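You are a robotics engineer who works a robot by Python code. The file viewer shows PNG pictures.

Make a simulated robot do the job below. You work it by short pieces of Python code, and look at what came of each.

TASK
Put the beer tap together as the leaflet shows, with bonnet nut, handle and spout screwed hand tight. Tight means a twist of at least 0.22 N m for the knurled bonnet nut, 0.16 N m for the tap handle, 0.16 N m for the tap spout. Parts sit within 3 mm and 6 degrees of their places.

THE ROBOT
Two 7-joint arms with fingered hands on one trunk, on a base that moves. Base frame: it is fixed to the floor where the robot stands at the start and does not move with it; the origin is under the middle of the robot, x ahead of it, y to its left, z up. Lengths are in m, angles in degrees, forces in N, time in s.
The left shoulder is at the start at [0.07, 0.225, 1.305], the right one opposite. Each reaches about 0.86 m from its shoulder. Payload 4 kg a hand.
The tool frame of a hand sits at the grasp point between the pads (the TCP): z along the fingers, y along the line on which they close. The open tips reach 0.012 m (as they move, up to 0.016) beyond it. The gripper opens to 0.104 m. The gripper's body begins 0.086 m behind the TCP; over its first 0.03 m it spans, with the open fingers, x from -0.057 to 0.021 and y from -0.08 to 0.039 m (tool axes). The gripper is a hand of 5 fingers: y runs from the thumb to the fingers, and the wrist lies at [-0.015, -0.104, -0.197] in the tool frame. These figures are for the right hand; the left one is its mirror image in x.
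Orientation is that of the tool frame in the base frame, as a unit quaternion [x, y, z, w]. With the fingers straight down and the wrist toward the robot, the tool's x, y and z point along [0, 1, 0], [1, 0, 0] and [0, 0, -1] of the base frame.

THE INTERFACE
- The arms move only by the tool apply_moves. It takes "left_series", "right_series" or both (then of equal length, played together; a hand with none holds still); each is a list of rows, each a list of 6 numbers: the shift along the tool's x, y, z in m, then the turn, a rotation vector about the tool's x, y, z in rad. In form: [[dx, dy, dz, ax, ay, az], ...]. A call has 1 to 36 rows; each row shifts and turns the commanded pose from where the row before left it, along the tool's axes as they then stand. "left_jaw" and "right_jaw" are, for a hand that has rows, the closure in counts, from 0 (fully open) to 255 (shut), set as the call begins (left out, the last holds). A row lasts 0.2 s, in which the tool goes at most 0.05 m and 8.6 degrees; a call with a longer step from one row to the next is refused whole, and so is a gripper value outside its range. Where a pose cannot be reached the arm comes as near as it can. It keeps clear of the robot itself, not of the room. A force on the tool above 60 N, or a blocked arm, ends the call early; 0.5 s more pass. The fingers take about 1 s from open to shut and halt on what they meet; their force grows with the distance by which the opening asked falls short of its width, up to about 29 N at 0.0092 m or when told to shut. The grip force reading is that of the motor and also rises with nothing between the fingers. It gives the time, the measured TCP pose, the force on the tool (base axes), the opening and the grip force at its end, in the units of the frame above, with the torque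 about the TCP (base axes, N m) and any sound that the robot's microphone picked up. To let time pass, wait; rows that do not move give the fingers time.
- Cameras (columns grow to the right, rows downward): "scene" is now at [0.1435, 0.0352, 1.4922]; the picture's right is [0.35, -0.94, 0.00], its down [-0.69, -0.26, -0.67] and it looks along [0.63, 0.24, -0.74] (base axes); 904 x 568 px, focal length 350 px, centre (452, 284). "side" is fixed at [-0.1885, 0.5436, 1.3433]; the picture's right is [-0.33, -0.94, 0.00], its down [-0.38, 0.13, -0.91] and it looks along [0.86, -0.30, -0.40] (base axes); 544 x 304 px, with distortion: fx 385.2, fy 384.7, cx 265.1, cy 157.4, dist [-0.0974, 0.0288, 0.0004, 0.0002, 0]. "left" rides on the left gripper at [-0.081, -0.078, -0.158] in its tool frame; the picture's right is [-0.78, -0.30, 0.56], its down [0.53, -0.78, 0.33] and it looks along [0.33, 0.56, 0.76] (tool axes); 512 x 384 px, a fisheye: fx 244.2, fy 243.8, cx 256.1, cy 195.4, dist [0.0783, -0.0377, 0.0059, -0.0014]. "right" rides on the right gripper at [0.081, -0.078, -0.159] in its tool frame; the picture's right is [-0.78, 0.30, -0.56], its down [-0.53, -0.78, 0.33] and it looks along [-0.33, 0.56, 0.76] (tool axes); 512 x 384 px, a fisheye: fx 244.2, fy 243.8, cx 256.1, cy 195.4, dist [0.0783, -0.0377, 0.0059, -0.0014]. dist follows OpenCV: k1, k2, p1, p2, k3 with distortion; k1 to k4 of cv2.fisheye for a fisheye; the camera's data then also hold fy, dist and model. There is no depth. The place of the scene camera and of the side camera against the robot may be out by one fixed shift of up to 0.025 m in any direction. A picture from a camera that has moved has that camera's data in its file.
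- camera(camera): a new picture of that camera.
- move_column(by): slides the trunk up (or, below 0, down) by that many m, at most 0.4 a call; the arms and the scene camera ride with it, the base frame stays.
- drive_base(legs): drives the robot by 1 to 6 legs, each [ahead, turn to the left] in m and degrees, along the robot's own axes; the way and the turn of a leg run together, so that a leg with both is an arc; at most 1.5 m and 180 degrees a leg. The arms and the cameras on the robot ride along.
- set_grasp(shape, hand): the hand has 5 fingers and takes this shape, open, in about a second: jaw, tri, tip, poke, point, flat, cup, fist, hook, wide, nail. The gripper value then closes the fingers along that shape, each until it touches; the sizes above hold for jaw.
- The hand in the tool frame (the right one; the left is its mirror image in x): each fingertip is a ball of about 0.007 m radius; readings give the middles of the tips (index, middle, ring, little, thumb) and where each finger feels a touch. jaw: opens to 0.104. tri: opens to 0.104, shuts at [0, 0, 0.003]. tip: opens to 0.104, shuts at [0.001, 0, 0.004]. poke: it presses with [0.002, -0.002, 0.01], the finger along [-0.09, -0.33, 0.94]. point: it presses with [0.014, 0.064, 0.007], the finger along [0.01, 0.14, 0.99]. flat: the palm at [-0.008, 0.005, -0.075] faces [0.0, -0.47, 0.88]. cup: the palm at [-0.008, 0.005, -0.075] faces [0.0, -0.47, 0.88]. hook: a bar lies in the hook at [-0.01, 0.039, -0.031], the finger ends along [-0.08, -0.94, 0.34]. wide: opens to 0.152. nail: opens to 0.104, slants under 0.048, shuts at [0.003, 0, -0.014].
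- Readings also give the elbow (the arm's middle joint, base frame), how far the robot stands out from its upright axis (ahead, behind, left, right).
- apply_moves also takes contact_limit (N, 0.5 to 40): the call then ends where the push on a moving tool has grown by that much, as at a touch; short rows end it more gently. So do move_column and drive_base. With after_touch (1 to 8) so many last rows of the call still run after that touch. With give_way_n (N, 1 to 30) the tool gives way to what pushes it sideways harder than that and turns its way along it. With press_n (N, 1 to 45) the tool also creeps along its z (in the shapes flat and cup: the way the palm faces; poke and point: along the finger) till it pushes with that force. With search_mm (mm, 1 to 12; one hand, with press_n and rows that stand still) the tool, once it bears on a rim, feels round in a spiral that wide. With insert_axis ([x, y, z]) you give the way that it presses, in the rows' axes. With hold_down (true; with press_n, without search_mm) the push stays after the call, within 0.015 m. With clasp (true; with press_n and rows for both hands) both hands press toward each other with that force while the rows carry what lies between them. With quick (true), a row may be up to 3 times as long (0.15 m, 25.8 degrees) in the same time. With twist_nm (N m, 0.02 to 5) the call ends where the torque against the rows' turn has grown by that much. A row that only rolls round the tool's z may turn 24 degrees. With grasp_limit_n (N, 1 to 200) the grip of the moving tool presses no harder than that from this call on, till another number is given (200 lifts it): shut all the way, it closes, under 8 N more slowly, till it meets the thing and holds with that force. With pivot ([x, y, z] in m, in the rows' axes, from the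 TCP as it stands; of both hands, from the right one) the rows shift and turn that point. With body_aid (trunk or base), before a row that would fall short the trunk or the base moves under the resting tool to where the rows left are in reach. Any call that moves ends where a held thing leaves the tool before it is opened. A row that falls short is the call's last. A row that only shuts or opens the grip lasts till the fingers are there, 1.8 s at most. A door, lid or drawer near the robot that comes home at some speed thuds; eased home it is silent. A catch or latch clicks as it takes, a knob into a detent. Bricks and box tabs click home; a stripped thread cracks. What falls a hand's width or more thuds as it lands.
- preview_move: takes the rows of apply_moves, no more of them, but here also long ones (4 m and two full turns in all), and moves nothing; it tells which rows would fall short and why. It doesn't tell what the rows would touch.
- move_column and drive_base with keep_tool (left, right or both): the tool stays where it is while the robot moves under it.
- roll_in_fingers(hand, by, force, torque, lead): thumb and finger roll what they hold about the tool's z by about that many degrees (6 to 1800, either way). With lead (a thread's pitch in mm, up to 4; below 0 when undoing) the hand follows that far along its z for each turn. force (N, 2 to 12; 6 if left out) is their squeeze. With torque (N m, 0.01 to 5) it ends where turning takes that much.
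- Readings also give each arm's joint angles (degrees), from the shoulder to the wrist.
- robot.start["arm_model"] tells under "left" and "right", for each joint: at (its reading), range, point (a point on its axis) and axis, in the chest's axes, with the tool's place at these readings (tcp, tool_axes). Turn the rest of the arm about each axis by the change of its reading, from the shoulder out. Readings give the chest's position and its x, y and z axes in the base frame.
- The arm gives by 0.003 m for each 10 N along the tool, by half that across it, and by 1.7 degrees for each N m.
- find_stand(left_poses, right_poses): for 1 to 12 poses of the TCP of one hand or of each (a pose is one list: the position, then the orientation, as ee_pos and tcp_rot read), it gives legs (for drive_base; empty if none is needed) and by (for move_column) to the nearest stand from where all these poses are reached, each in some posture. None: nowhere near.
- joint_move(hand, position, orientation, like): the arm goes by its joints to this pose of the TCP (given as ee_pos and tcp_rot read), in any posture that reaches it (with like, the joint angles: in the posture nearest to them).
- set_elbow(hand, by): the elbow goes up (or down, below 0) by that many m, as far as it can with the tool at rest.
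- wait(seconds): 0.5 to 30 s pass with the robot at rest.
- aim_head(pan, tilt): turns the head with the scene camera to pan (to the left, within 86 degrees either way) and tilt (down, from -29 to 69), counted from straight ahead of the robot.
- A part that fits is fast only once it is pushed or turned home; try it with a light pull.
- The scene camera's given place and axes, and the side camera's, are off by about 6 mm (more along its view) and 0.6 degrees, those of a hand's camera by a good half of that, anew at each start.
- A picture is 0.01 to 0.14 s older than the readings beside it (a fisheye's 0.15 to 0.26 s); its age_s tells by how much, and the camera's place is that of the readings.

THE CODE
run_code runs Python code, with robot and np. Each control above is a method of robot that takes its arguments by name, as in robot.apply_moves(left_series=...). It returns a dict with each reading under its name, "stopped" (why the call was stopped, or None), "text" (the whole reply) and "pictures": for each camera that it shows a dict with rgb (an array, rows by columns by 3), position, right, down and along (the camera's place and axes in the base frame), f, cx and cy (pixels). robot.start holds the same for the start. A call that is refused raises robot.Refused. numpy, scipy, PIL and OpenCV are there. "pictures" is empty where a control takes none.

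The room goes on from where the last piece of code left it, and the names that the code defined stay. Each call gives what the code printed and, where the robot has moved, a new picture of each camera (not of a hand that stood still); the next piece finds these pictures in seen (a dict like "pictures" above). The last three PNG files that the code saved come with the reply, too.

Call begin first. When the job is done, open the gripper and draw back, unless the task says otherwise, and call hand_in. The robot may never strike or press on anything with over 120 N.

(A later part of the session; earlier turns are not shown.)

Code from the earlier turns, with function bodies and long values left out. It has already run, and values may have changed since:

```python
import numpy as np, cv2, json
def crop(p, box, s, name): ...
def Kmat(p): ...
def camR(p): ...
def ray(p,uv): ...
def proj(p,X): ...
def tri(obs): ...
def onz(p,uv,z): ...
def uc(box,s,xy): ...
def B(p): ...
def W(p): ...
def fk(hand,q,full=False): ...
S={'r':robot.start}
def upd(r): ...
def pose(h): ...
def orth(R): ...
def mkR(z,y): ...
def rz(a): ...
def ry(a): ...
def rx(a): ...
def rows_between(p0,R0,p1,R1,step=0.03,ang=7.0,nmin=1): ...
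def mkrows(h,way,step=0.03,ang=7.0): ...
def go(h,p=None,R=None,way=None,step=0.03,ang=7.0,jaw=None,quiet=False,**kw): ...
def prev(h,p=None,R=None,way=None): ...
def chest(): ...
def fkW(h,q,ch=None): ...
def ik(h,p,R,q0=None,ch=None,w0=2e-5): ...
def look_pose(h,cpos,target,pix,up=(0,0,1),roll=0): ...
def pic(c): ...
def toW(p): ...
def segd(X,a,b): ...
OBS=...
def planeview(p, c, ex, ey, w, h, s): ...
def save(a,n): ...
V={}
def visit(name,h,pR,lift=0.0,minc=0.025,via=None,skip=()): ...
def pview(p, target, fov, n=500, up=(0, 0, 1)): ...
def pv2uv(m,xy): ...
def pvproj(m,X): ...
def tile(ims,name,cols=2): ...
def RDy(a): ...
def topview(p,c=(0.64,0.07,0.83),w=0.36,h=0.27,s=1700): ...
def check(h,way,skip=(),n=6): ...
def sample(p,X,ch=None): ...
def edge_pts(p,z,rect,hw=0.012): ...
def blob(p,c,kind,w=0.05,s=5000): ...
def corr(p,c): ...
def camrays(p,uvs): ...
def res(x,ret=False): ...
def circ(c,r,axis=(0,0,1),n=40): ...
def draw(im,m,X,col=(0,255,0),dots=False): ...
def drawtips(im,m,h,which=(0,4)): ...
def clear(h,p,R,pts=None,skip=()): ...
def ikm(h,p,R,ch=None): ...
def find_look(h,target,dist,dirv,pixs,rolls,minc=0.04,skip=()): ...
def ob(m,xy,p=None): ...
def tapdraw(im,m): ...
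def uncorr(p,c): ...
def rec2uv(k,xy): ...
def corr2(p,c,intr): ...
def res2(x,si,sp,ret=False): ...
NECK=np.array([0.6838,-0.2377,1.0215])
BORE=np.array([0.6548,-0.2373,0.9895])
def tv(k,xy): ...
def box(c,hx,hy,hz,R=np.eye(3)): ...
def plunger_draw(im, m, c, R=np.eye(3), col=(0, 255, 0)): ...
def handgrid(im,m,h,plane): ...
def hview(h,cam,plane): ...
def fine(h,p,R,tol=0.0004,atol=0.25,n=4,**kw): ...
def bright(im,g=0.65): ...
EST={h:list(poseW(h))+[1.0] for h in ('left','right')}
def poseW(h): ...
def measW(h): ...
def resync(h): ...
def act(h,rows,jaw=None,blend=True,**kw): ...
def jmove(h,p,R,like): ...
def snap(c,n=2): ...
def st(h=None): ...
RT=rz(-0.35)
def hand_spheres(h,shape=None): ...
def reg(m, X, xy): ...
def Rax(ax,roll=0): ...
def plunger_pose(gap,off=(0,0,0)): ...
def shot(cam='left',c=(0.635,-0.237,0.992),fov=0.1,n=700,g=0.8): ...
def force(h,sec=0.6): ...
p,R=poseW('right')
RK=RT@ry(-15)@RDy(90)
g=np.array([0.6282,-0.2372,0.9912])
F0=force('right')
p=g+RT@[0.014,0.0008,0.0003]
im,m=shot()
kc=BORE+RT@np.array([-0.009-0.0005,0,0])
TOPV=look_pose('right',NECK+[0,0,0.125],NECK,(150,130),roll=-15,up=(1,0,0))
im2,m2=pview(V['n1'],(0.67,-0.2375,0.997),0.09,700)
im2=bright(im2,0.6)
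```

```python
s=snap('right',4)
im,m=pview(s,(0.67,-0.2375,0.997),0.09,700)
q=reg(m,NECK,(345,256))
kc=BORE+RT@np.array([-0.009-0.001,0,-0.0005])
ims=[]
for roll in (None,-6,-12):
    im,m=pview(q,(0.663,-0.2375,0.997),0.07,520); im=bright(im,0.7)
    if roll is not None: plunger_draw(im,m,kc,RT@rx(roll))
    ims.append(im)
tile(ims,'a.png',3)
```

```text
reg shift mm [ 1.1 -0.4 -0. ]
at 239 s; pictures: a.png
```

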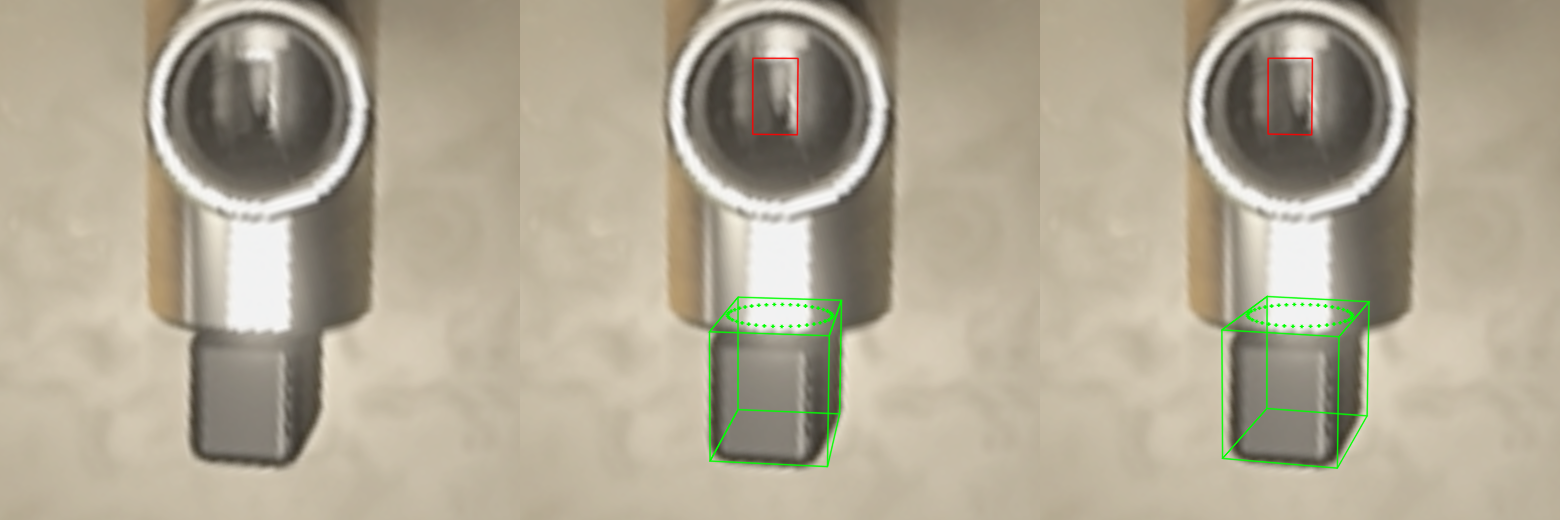

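```python
AXP=BORE+np.array([0,0,-0.0005])
def knob_pose(roll,du=0,dv=0):
    Q=RT@rx(roll); return AXP+Q@np.array([-0.0125+du,dv,0.003]),Q@ry(-15)@RDy(90)
def fix_roll(r0,r1,dv=0.0008):
    p,R=knob_pose(r0,dv=dv)
    way=[(TOPV[0]+[-0.03,-0.01,0.04],TOPV[1]),((0.57,-0.29,1.05),RDy(55)),(p+[-0.035,0,0.012],R)]
    assert check('right',way,skip=('knob',))>0.015
    go('right',way=way,jaw=168,quiet=True)
    go('right',p,R,step=0.006,contact_limit=4,quiet=True)
    F0=force('right')
    act('right',[[0]*6],jaw=255,grasp_limit_n=15); print('closed',(force('right')-F0).round(2),S['r']['right_touch'])
    p,R=knob_pose(r1,du=0.001,dv=dv); go('right',p,R,step=0.001,ang=1.5,quiet=True); print('rolled',(force('right')-F0).round(2),W(S['r']['right_moment']),S['r']['right_touch'])
    act('right',[[0]*6],jaw=160)
    go('right',p+[-0.04,0,0.02],R,step=0.008,quiet=True)
    visit('n1','right',TOPV,via=[((0.57,-0.30,1.05),RDy(50)),(TOPV[0]+[-0.01,-0.01,0.04],TOPV[1])],minc=0.025)
fix_roll(-8,0.5)
s=snap('right',4); im,m=pview(s,(0.665,-0.2375,0.997),0.08,700); im=bright(im,0.7); save(im,'a.png')
```

```text
clearance {'faucet': 0.041, 'neck': 0.047, 'stub': 0.057, 'other': 0.08} reach ok
closed [ 0.8  -0.9   1.21] [[0.0067, 0.0057, 0.0041], None, None, None, [0.0028, -0.0091, 0.0032]]
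rolled [-1.53  0.78 -1.7 ] [-0.0097  0.0266  0.06  ] [[0.0019, 0.0068, 0.0038], None, None, None, [0.0008, -0.0099, 0.0038]]
clearance {'knob': 0.03, 'faucet': 0.047, 'neck': 0.058, 'stub': 0.063} reach ok
right est [ 0.6283 -0.3347  0.9859] meas-est [-0.5  0.  -0.3] z [-0.585  0.035 -0.81 ] y [ 0.763 -0.317 -0.564] F [-0.2 -0.6 -0.4] M [-0.008 -0.04   0.   ] w 0.039 gf 0.1 q [ 62  51 -66  87  65 -96  48]
  t 257.7 stopped None {"right joints allow a turn about the tool's z of": [100.0, -110.0]}
at 258 s; pictures: scene, right, side, a.png
```

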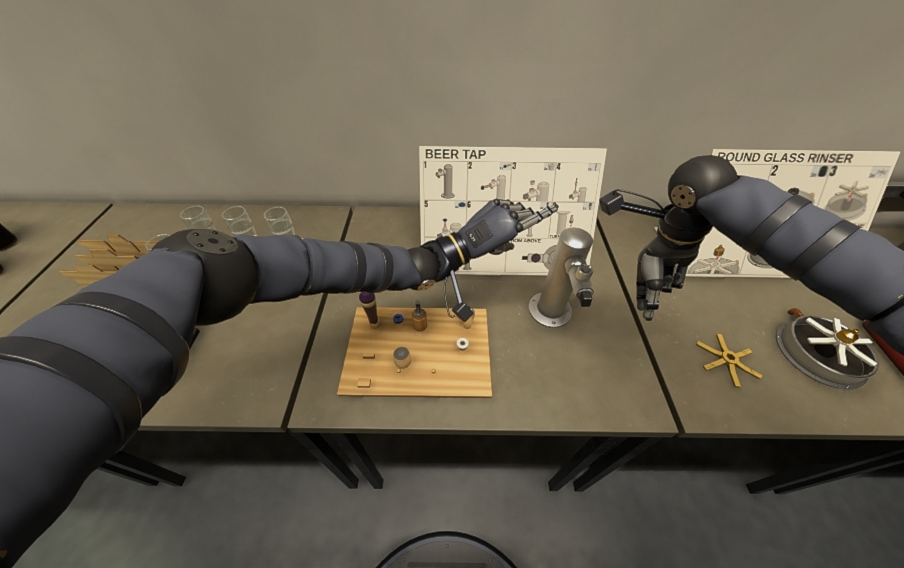

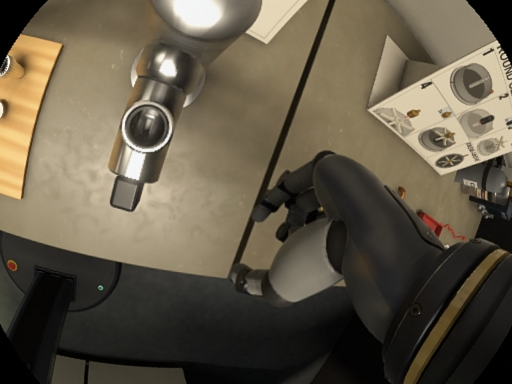

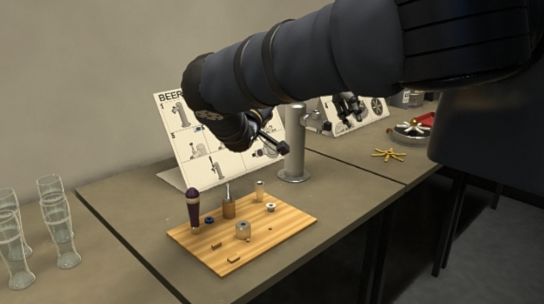

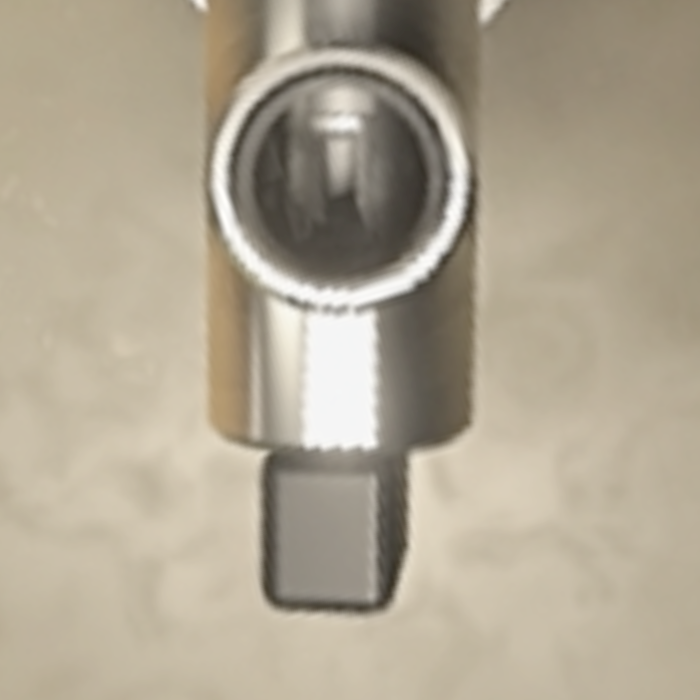

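```python
KN=(0.009,0.007,0.012)
p,R=knob_pose(-6,dv=0.0008)
saveE=[x if np.isscalar(x) else x.copy() for x in EST['right']]; saveq=S['r']['right_joint angles']
EST['right']=[p,R,0.3]; S['r']['right_joint angles']=[52,61,-62,102,98,-56,-67]
o1=find_look('left',(0.64,-0.237,0.989),0.2,(-1,0.05,-0.05),[(420,130),(400,220),(450,190)],range(0,91,20),minc=0.045)
EST['right']=saveE; S['r']['right_joint angles']=saveq
```

```text
0 (420, 130) 0 [ 0.59  -0.118  0.916] [ 0.86 -0.01 -0.51] [0.43 0.55 0.71] [ 24. -12. -87.  63. 115. 101. -49.] {'table': 0.057, 'other': 0.103, 'spout': 0.115, 'seat': 0.132}
1 (420, 130) 20 [ 0.589 -0.101  0.96 ] [ 0.87  0.17 -0.46] [0.4  0.28 0.87] [ 28.  -9. -90.  71. 111. 105. -73.] {'other': 0.09, 'table': 0.091, 'seat': 0.13, 'knob': 0.135}
2 (420, 130) 40 [ 0.586 -0.1    1.007] [ 0.87  0.33 -0.36] [ 0.39 -0.02  0.92] [ 32.  -8. -93.  77. 108. 106. -98.] {'other': 0.07, 'knob': 0.133, 'table': 0.133, 'faucet': 0.136}
3 (420, 130) 60 [ 0.583 -0.115  1.052] [ 0.87  0.45 -0.2 ] [ 0.37 -0.33  0.87] [  37.   -9.  -96.   80.  107.  105. -121.] {'other': 0.047, 'knob': 0.131, 'neck': 0.135, 'faucet': 0.136}
4 (400, 220) 0 [ 0.611 -0.133  0.968] [ 0.98 -0.1  -0.19] [0.22 0.54 0.81] [ 28. -14. -89.  55. 102. 100. -39.] {'other': 0.072, 'table': 0.079, 'knob': 0.085, 'faucet': 0.095}
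5 (400, 220) 20 [ 0.61  -0.132  1.004] [ 0.98 -0.01 -0.2 ] [0.19 0.23 0.95] [ 32.  -8. -93.  67. 100.  98. -64.] {'other': 0.058, 'knob': 0.087, 'faucet': 0.095, 'stub': 0.101}
6 (450, 190) 0 [ 0.588 -0.103  0.949] [ 0.95  0.08 -0.3 ] [0.2  0.59 0.78] [ 24. -15. -86.  57. 104. 108. -44.] {'table': 0.083, 'other': 0.111, 'knob': 0.124, 'seat': 0.134}
7 (450, 190) 20 [ 0.586 -0.098  0.996] [ 0.95  0.19 -0.24] [0.18 0.29 0.94] [ 27. -10. -90.  67.  98. 108. -69.] {'other': 0.097, 'table': 0.118, 'knob': 0.126, 'faucet': 0.134}
8 (450, 190) 40 [ 0.583 -0.109  1.042] [ 0.95  0.27 -0.14] [ 0.16 -0.05  0.99] [ 31.  -8. -92.  74.  94. 103. -94.] {'other': 0.075, 'knob': 0.127, 'faucet': 0.134, 'table': 0.139}
9 (450, 190) 60 [ 0.58  -0.136  1.081] [ 0.95  0.32 -0.02] [ 0.14 -0.38  0.91] [  35.   -7.  -95.   79.   94.   96. -116.] {'other': 0.05, 'knob': 0.126, 'faucet': 0.134, 'table': 0.138}
at 258 s; pictures: none, as the robot has not moved
```

```python
FRONT=o1[1]
p0,R0=poseW('left')
ok=visit('f2','left',FRONT,via=[(p0+[-0.06,0.07,0.03],None),((0.61,-0.06,1.03),FRONT[1])])
def frontshot():
    s=snap('left',4); im,m=pview(s,(0.636,-0.2372,0.989),0.06,600); return bright(im,0.55),m
if ok: im,m=frontshot(); save(im,'a.png')
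```

```text
clearance {'column': 0.059, 'other': 0.071, 'lever': 0.071, 'handle': 0.085} reach ok
left est [ 0.5884 -0.1004  0.96  ] meas-est [-0.1  0.1  0.1] z [ 0.871  0.172 -0.461] y [0.404 0.284 0.87 ] F [ 0.6  0.1 -0.5] M [-0.018  0.008  0.03 ] w 0.1041 gf 0.1 q [ 31  -9 -94  71 116 108 -72]
  t 262.9 stopped None {"left joints allow a turn about the tool's z of": [100.0, 0.0]}
at 263 s; pictures: scene, left, side, a.png
```

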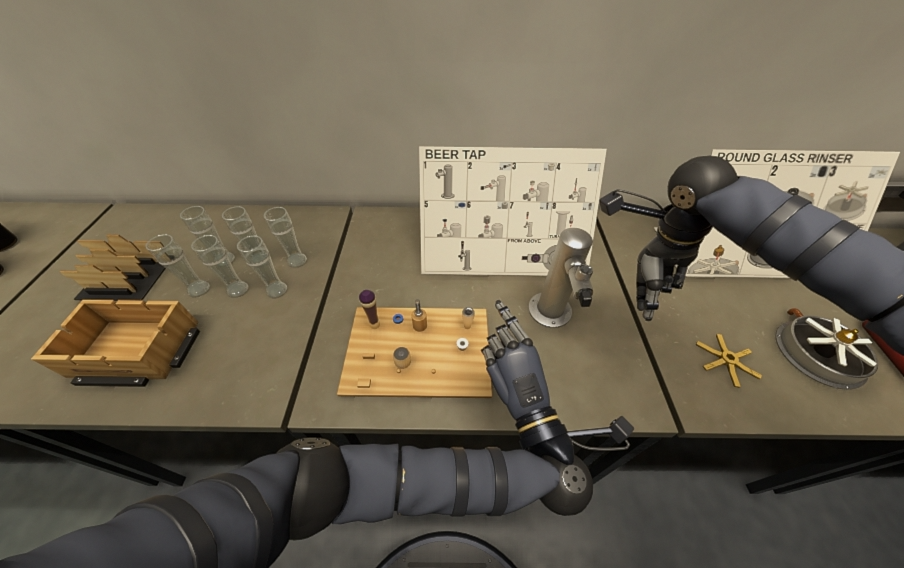

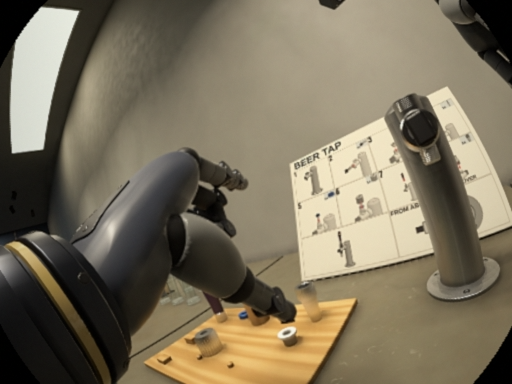

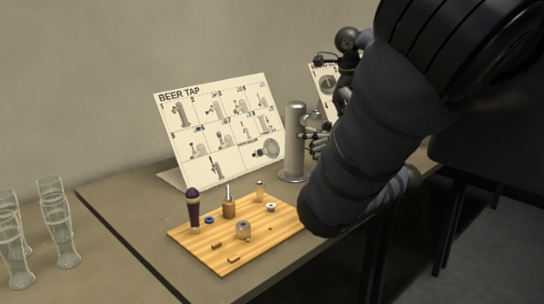

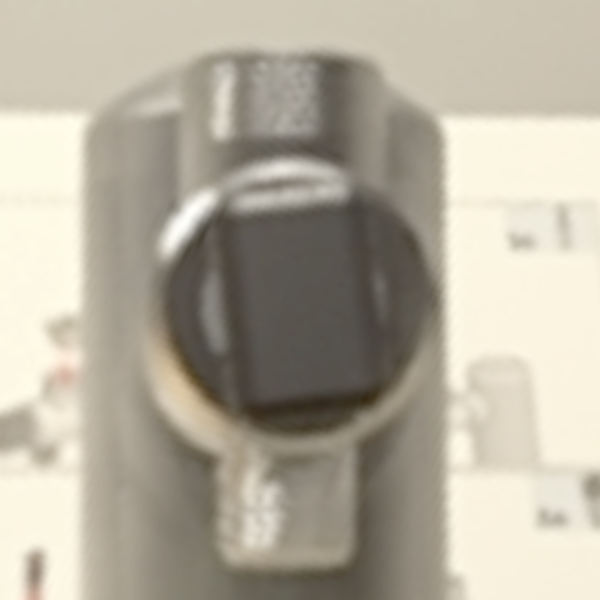

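```python
p,R=knob_pose(-5,du=0.001,dv=0.0008)
way=[(TOPV[0]+[-0.02,-0.01,0.05],TOPV[1]),((0.59,-0.29,1.06),RDy(55)),(p+[-0.025,0,0.025],R)]
assert check('right',way,skip=('knob',))>0.015
go('right',way=way,jaw=168,quiet=True)
go('right',p,R,step=0.006,contact_limit=4,quiet=True)
F0=force('right'); ims=[frontshot()[0]]
act('right',[[0]*6],jaw=255,grasp_limit_n=10); print('closed',(force('right')-F0).round(2),S['r']['right_touch'],S['r']['right_fingertips']); ims.append(frontshot()[0])
p,R=knob_pose(1,du=0.0015,dv=0.0008); go('right',p,R,step=0.001,ang=1.5,quiet=True); print('rolled',(force('right')-F0).round(2),W(S['r']['right_moment']),S['r']['right_touch']); ims.append(frontshot()[0])
tile([cv2.resize(i,(500,500)) for i in ims],'a.png',3)
```

```text
clearance {'faucet': 0.034, 'neck': 0.046, 'stub': 0.049, 'column': 0.081} reach ok
closed [0.77 1.39 0.35] [[0.0012, 0.0056, 0.0046], None, None, None, [0.0008, -0.01, 0.003]] [[0.0011, 0.0092, 0.0053], [-0.0072, -0.0033, -0.0557], [-0.0254, -0.0057, -0.0636], [-0.0362, -0.0068, -0.0689], [0.0002, -0.0138, 0.0018]]
rolled [-0.02  0.97 -0.46] [0.0133 0.0048 0.    ] [[0.0007, 0.0059, 0.004], None, None, None, [0.0008, -0.0096, 0.0046]]
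at 274 s; pictures: scene, right, side, a.png
```

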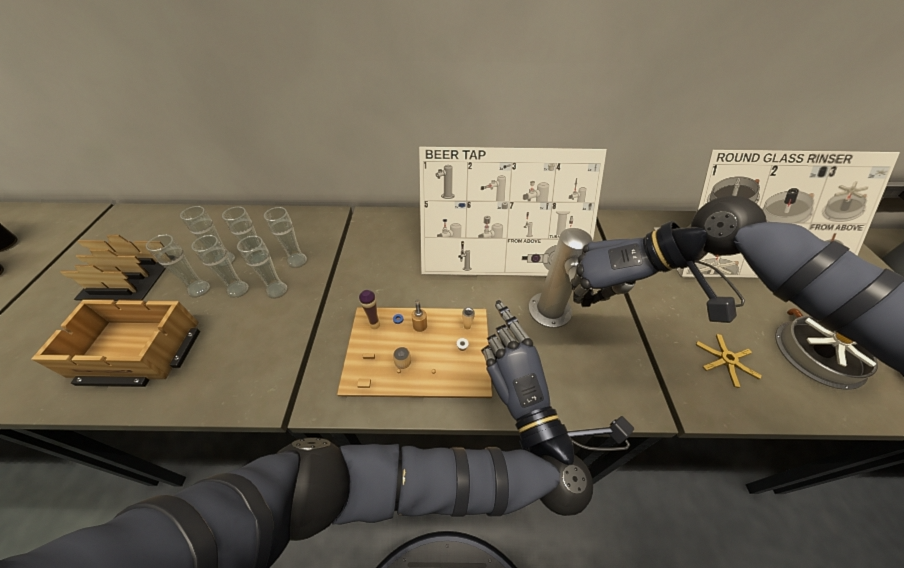

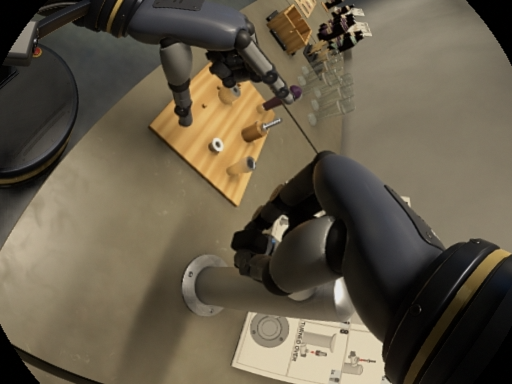

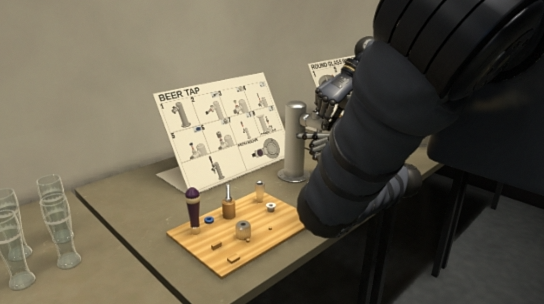

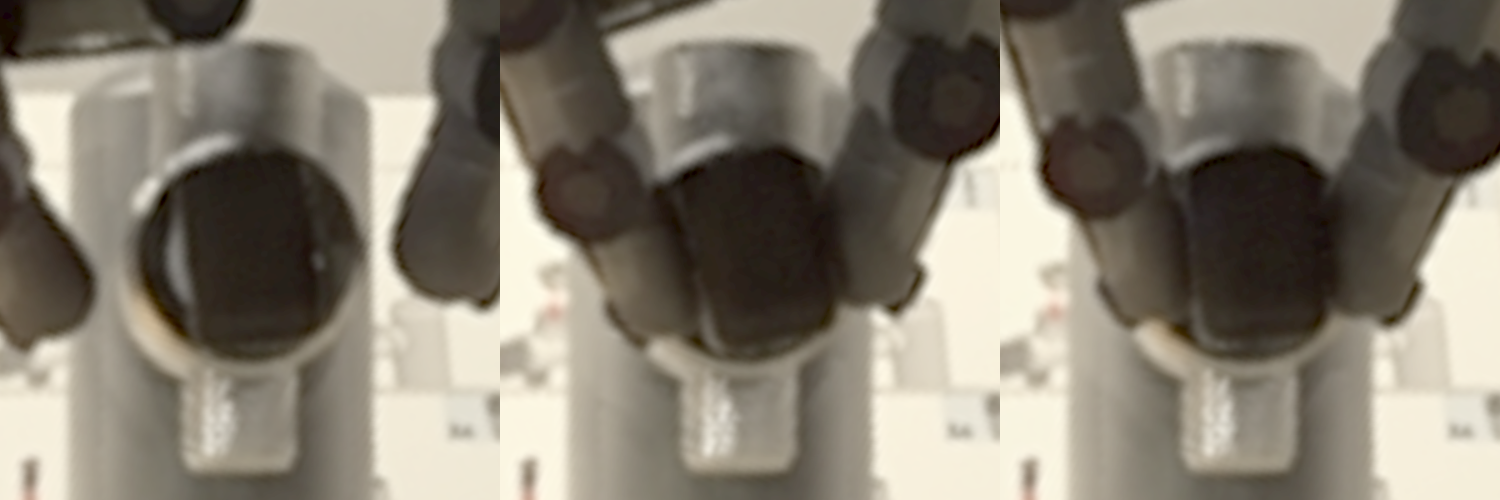

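```python
p,R=knob_pose(2.5,du=0.0015,dv=0.0008); go('right',p,R,step=0.001,ang=1.5,quiet=True); print('rolled',(force('right')-F0).round(2)); ims=[frontshot()[0]]
act('right',[[0]*6],jaw=165); force('right'); ims.append(frontshot()[0])
go('right',p+[-0.02,0,0.05],R,step=0.008,quiet=True); force('right'); ims.append(frontshot()[0])
tile([cv2.resize(i,(500,500)) for i in ims],'a.png',3)
```

```text
rolled [ 0.74  1.04 -0.37]
at 280 s; pictures: scene, right, side, a.png
```

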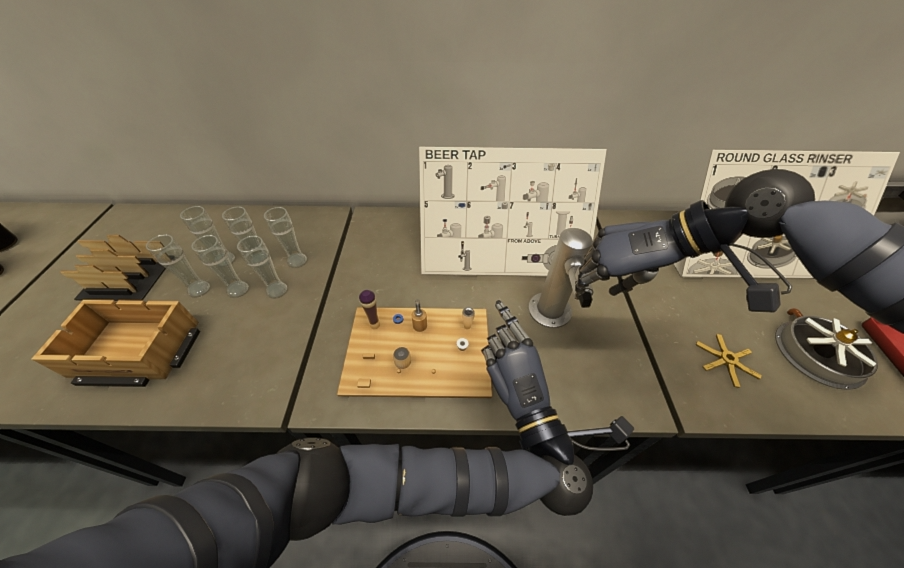

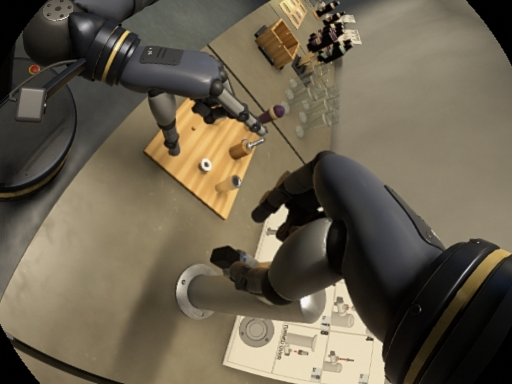

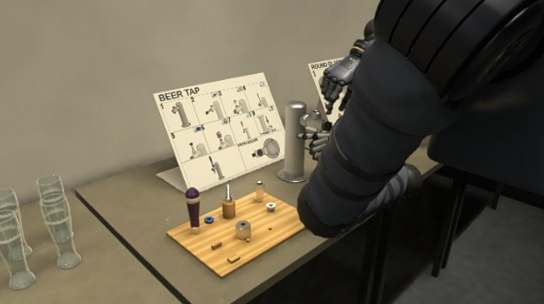

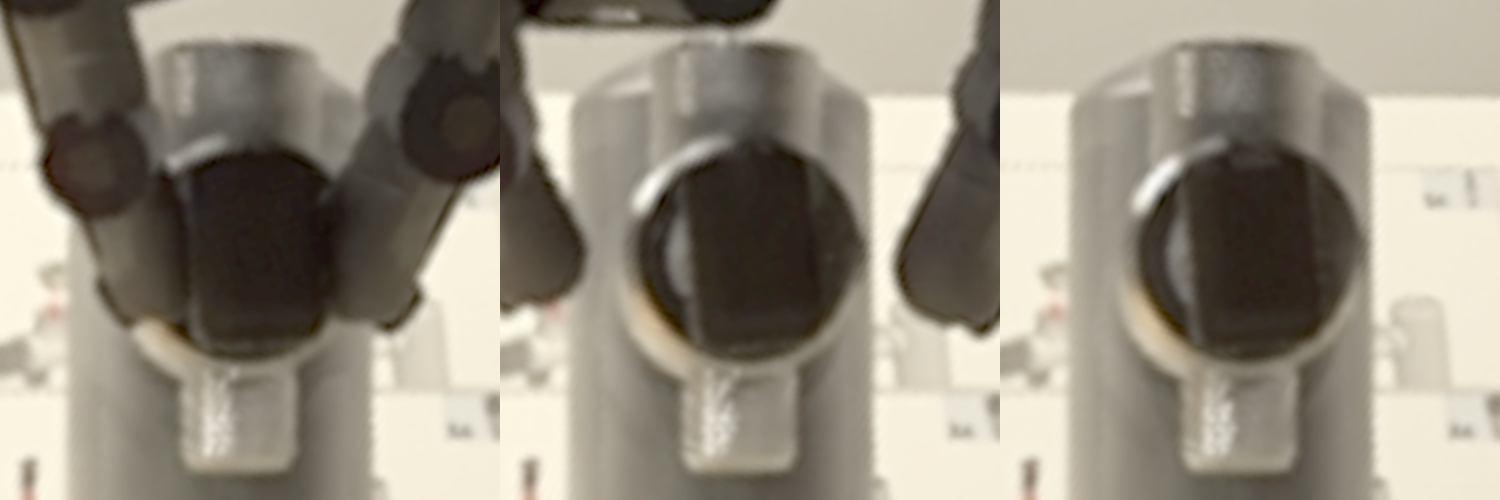

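```python
p,R=knob_pose(5,du=0.001,dv=0.0012)
go('right',way=[(p+[-0.005,0,0.02],R),(p,R)],step=0.006,contact_limit=4,quiet=True)
F0=force('right')
act('right',[[0]*6],jaw=255,grasp_limit_n=10); print('closed',(force('right')-F0).round(2)); ims=[frontshot()[0]]
p,R=knob_pose(8.5,du=0.0015,dv=0.0012); go('right',p,R,step=0.001,ang=1.5,quiet=True); print('rolled',(force('right')-F0).round(2)); ims.append(frontshot()[0])
act('right',[[0]*6],jaw=165)
go('right',p+[-0.02,0,0.06],R,step=0.008,quiet=True); force('right'); ims.append(frontshot()[0])
tile([cv2.resize(i,(500,500)) for i in ims],'a.png',3)
```

```text
closed [ 0.22 -0.18 -0.11]
rolled [0.12 1.71 0.71]
at 291 s; pictures: scene, right, side, a.png
```

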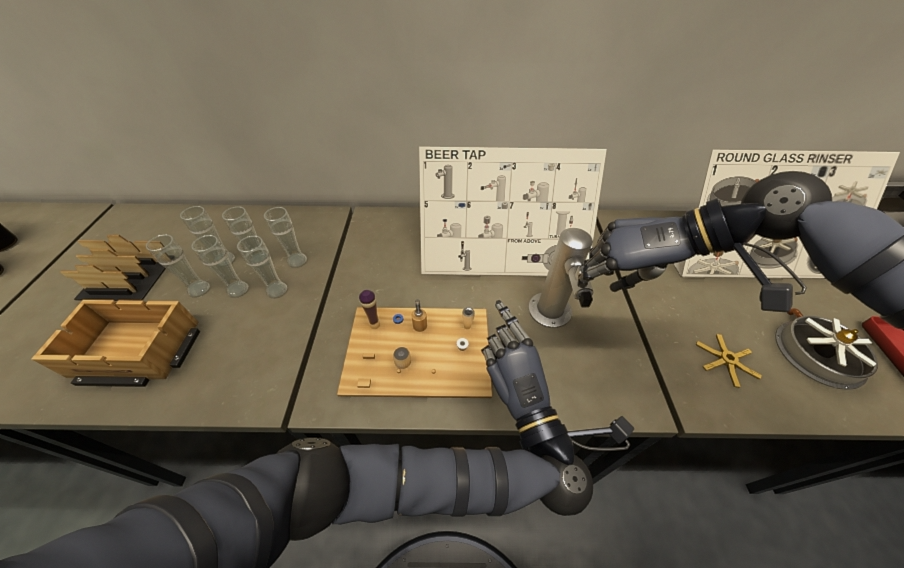

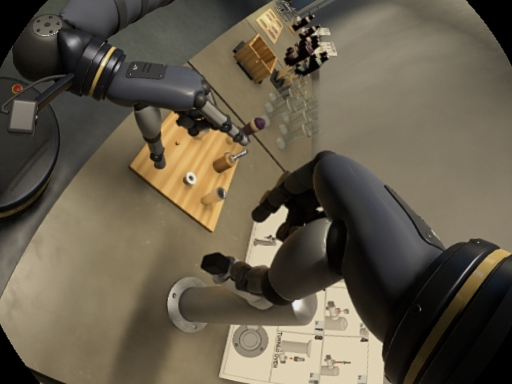

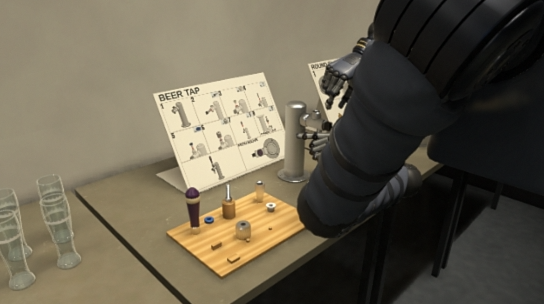

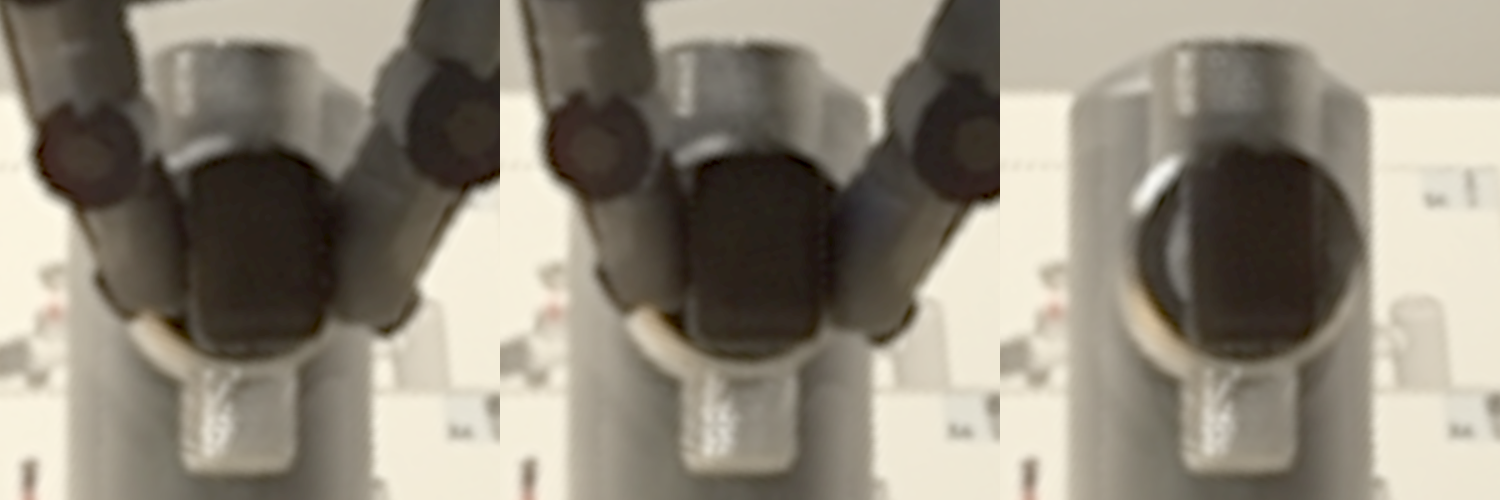

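```python
visit('n2','right',TOPV,via=[((0.60,-0.30,1.07),RDy(50)),(TOPV[0]+[-0.01,-0.01,0.04],TOPV[1])],minc=0.025)
s=snap('right',4); im,m=pview(s,(0.665,-0.2375,0.997),0.08,700); im=bright(im,0.7)
im2,m2=pview(snap('left',4),(0.636,-0.2372,0.989),0.06,700); tile([im,bright(im2,0.55)],'a.png')
def ruler(im,m,c,z0,z1,rmax=0.016):
    p=m[0]; d=np.array(c)-p['position']; d[2]=0; d/=np.linalg.norm(d); e=np.cross(d,[0,0,1])
    for z in np.arange(z0,z1+1e-6,0.005):
        X=np.array([c[0],c[1],z]); big=abs(round(z*100)-z*100)<1e-3
        draw(im,m,[X+e*rmax,X+e*(rmax+(0.005 if big else 0.0025))],(255,0,0)); draw(im,m,[X-e*rmax,X-e*(rmax+(0.005 if big else 0.0025))],(255,0,0))
        if big:
            a=pvproj(m,X+e*(rmax+0.005))[0]; cv2.putText(im,'%d'%round(z*1000),(int(a[0])+2,int(a[1])+4),0,0.45,(255,0,0),1,cv2.LINE_AA)
    draw(im,m,[[c[0],c[1],z] for z in np.arange(z0,z1+1e-6,0.005)],(0,255,0),True)
PART={'seat':(0.6515,-0.0307),'washer':(0.7212,0.1118),'lever':(0.7062,0.062),'nut':(0.6181,0.0919),'handle':(0.7042,0.1606),'spout':(0.7055,-0.0435)}
ims=[]
for k,zc,fov,z1 in (('seat',0.82,0.06,0.83),('washer',0.815,0.06,0.825),('nut',0.828,0.08,0.85),('lever',0.86,0.12,0.905),('spout',0.84,0.09,0.87),('handle',0.87,0.14,0.93)):
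    c=np.r_[PART[k],zc]; im,m=pview(V['p2'],c,fov,500); ruler(im,m,c,0.81,z1,0.014 if k in('seat','washer','spout') else 0.018); ims.append(im)
tile(ims,'b.png',3)
```

```text
clearance {'knob': 0.045, 'faucet': 0.055, 'neck': 0.058, 'stub': 0.069} reach ok
right est [ 0.6292 -0.3355  0.9866] meas-est [ 0.1 -0.5  0.2] z [-0.585  0.033 -0.811] y [ 0.764 -0.314 -0.563] F [-0.1  0.4 -0.4] M [0.013 0.005 0.01 ] w 0.0366 gf 0.0 q [ 62  51 -67  86  65 -96  47]
  t 295.7 stopped None {"right joints allow a turn about the tool's z of": [100.0, -110.0]}
at 296 s; pictures: scene, right, side, a.png, b.png
```

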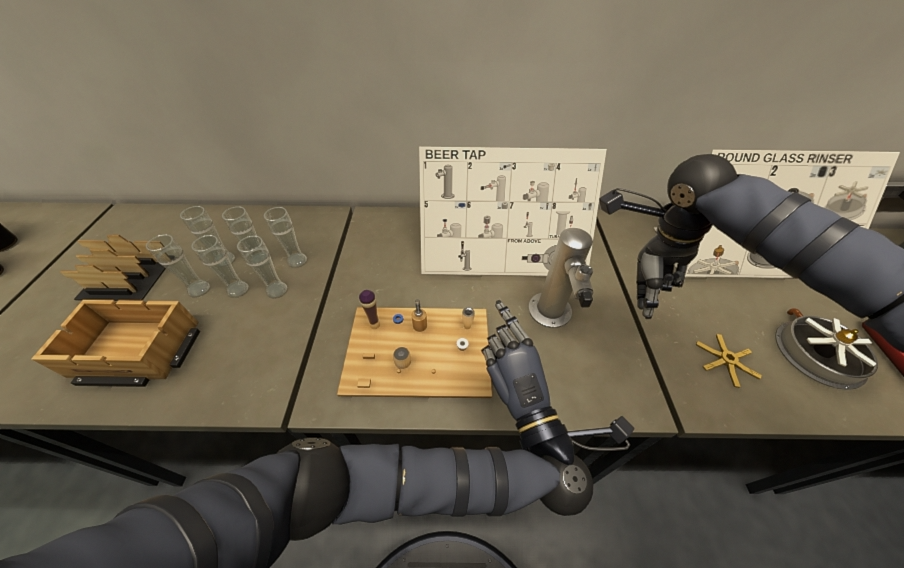

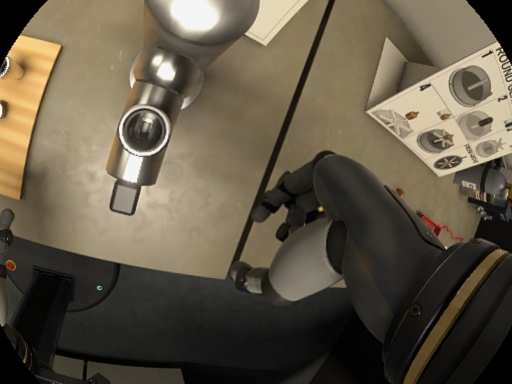

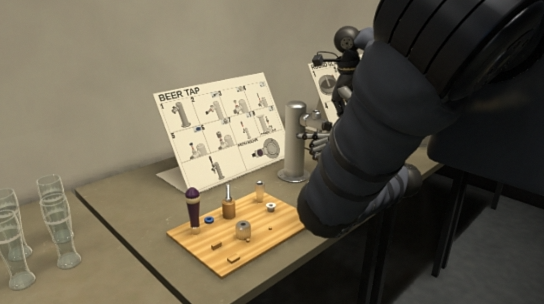

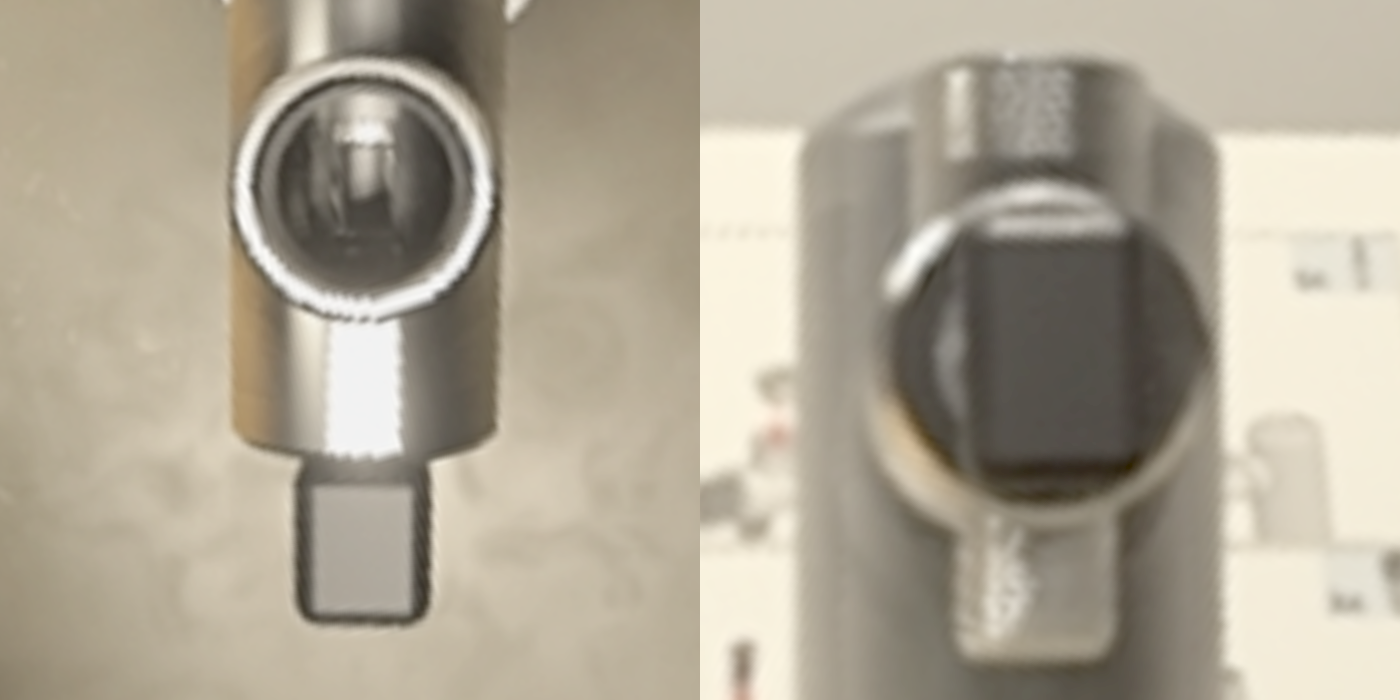

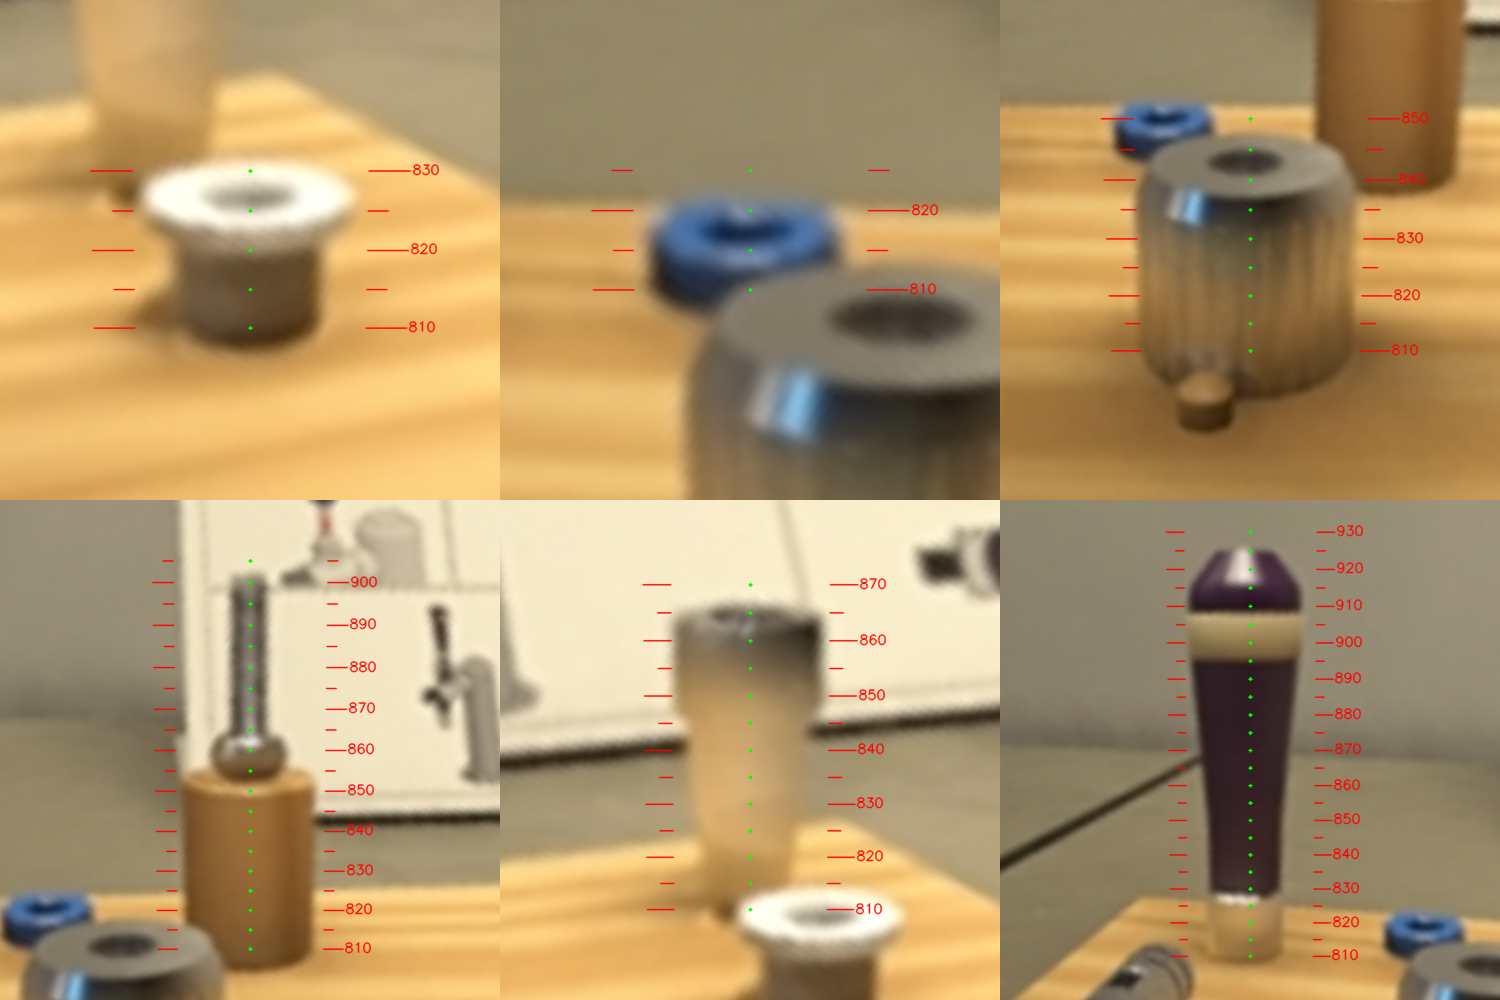

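```python
ZB=0.810
OBS['spout']=((0.7055,-0.0435,0.81),(0.7055,-0.0435,0.856),0.013); OBS['nut']=((0.618,0.092,0.81),(0.618,0.092,0.83),0.019); OBS['lever']=((0.706,0.062,0.81),(0.706,0.062,0.89),0.015); OBS['handle']=((0.704,0.1606,0.81),(0.704,0.1606,0.91),0.017)
p0,R0=poseW('left')
LPARK=(np.array([0.60,0.27,1.08]),mkR([0.8,-0.2,-0.55],[0.5,-0.3,0.8]))
way=[(p0+[0,0.03,0.10],None),LPARK]
if check('left',way)>0.04: go('left',way=way)
SEAT=np.array([0.6515,-0.0307,0.8255])
RS=RDy(100); g=SEAT+[0,0,0.0023]-RS@np.array([0,0.0005,0])
upd(robot.set_grasp(shape='tri',hand='right')) if min(clear('right',*poseW('right')).values())>0.04 else print('no room')
act('right',[[0]*6],jaw=160)
way=[(TOPV[0]+[-0.03,-0.01,0.05],TOPV[1]),((0.55,-0.25,1.07),RDy(45)),((0.58,-0.06,1.0),RS),(g+[0,0,0.07],RS),(g+[0,0,0.03],RS)]
print(clear('right',g,RS))
if check('right',way,skip=('seat',))>0.015:
    go('right',way=way); force('right')
    im,m=shot('right',SEAT+[0,0,0.01],0.1,700,0.7); draw(im,m,circ(SEAT+[0,0,0.0015],0.012),dots=True); drawtips(im,m,'right',(0,1,4)); save(im,'a.png')
```

```text
clearance {'table': 0.108, 'knob': 0.137, 'seat': 0.138, 'faucet': 0.144} reach ok
left est [0.6009 0.2706 1.0779] meas-est [ 0.5  0.3 -1.1] z [ 0.804 -0.202 -0.559] y [ 0.493 -0.298  0.817] F [ 0.8 -0.2  0. ] M [0.008 0.018 0.02 ] w 0.1041 gf 0.1 q [ 32  85 -76 128 105  44 -48]
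  t 300.0 stopped None {"left joints allow a turn about the tool's z of": [50.0, -90.0]}
{'seat': 0.007, 'table': 0.009, 'spout': 0.012, 'lever': 0.032}
clearance {'spout': 0.03, 'knob': 0.036, 'lever': 0.037, 'neck': 0.039} reach ok
right est [ 0.6521 -0.0301  0.8564] meas-est [ 0.2  0.4 -0.5] z [-0.001  0.    -1.   ] y [-0.173  0.985  0.   ] F [-0.1  0.  -0.2] M [ 0.031 -0.004  0.02 ] w 0.0397 gf 0.0 q [ 52  19 -69  63  91 -64 -71]
  t 308.6 stopped None {"right joints allow a turn about the tool's z of": [180.0, -50.0]}
at 309 s; pictures: scene, right, left, side, a.png
```

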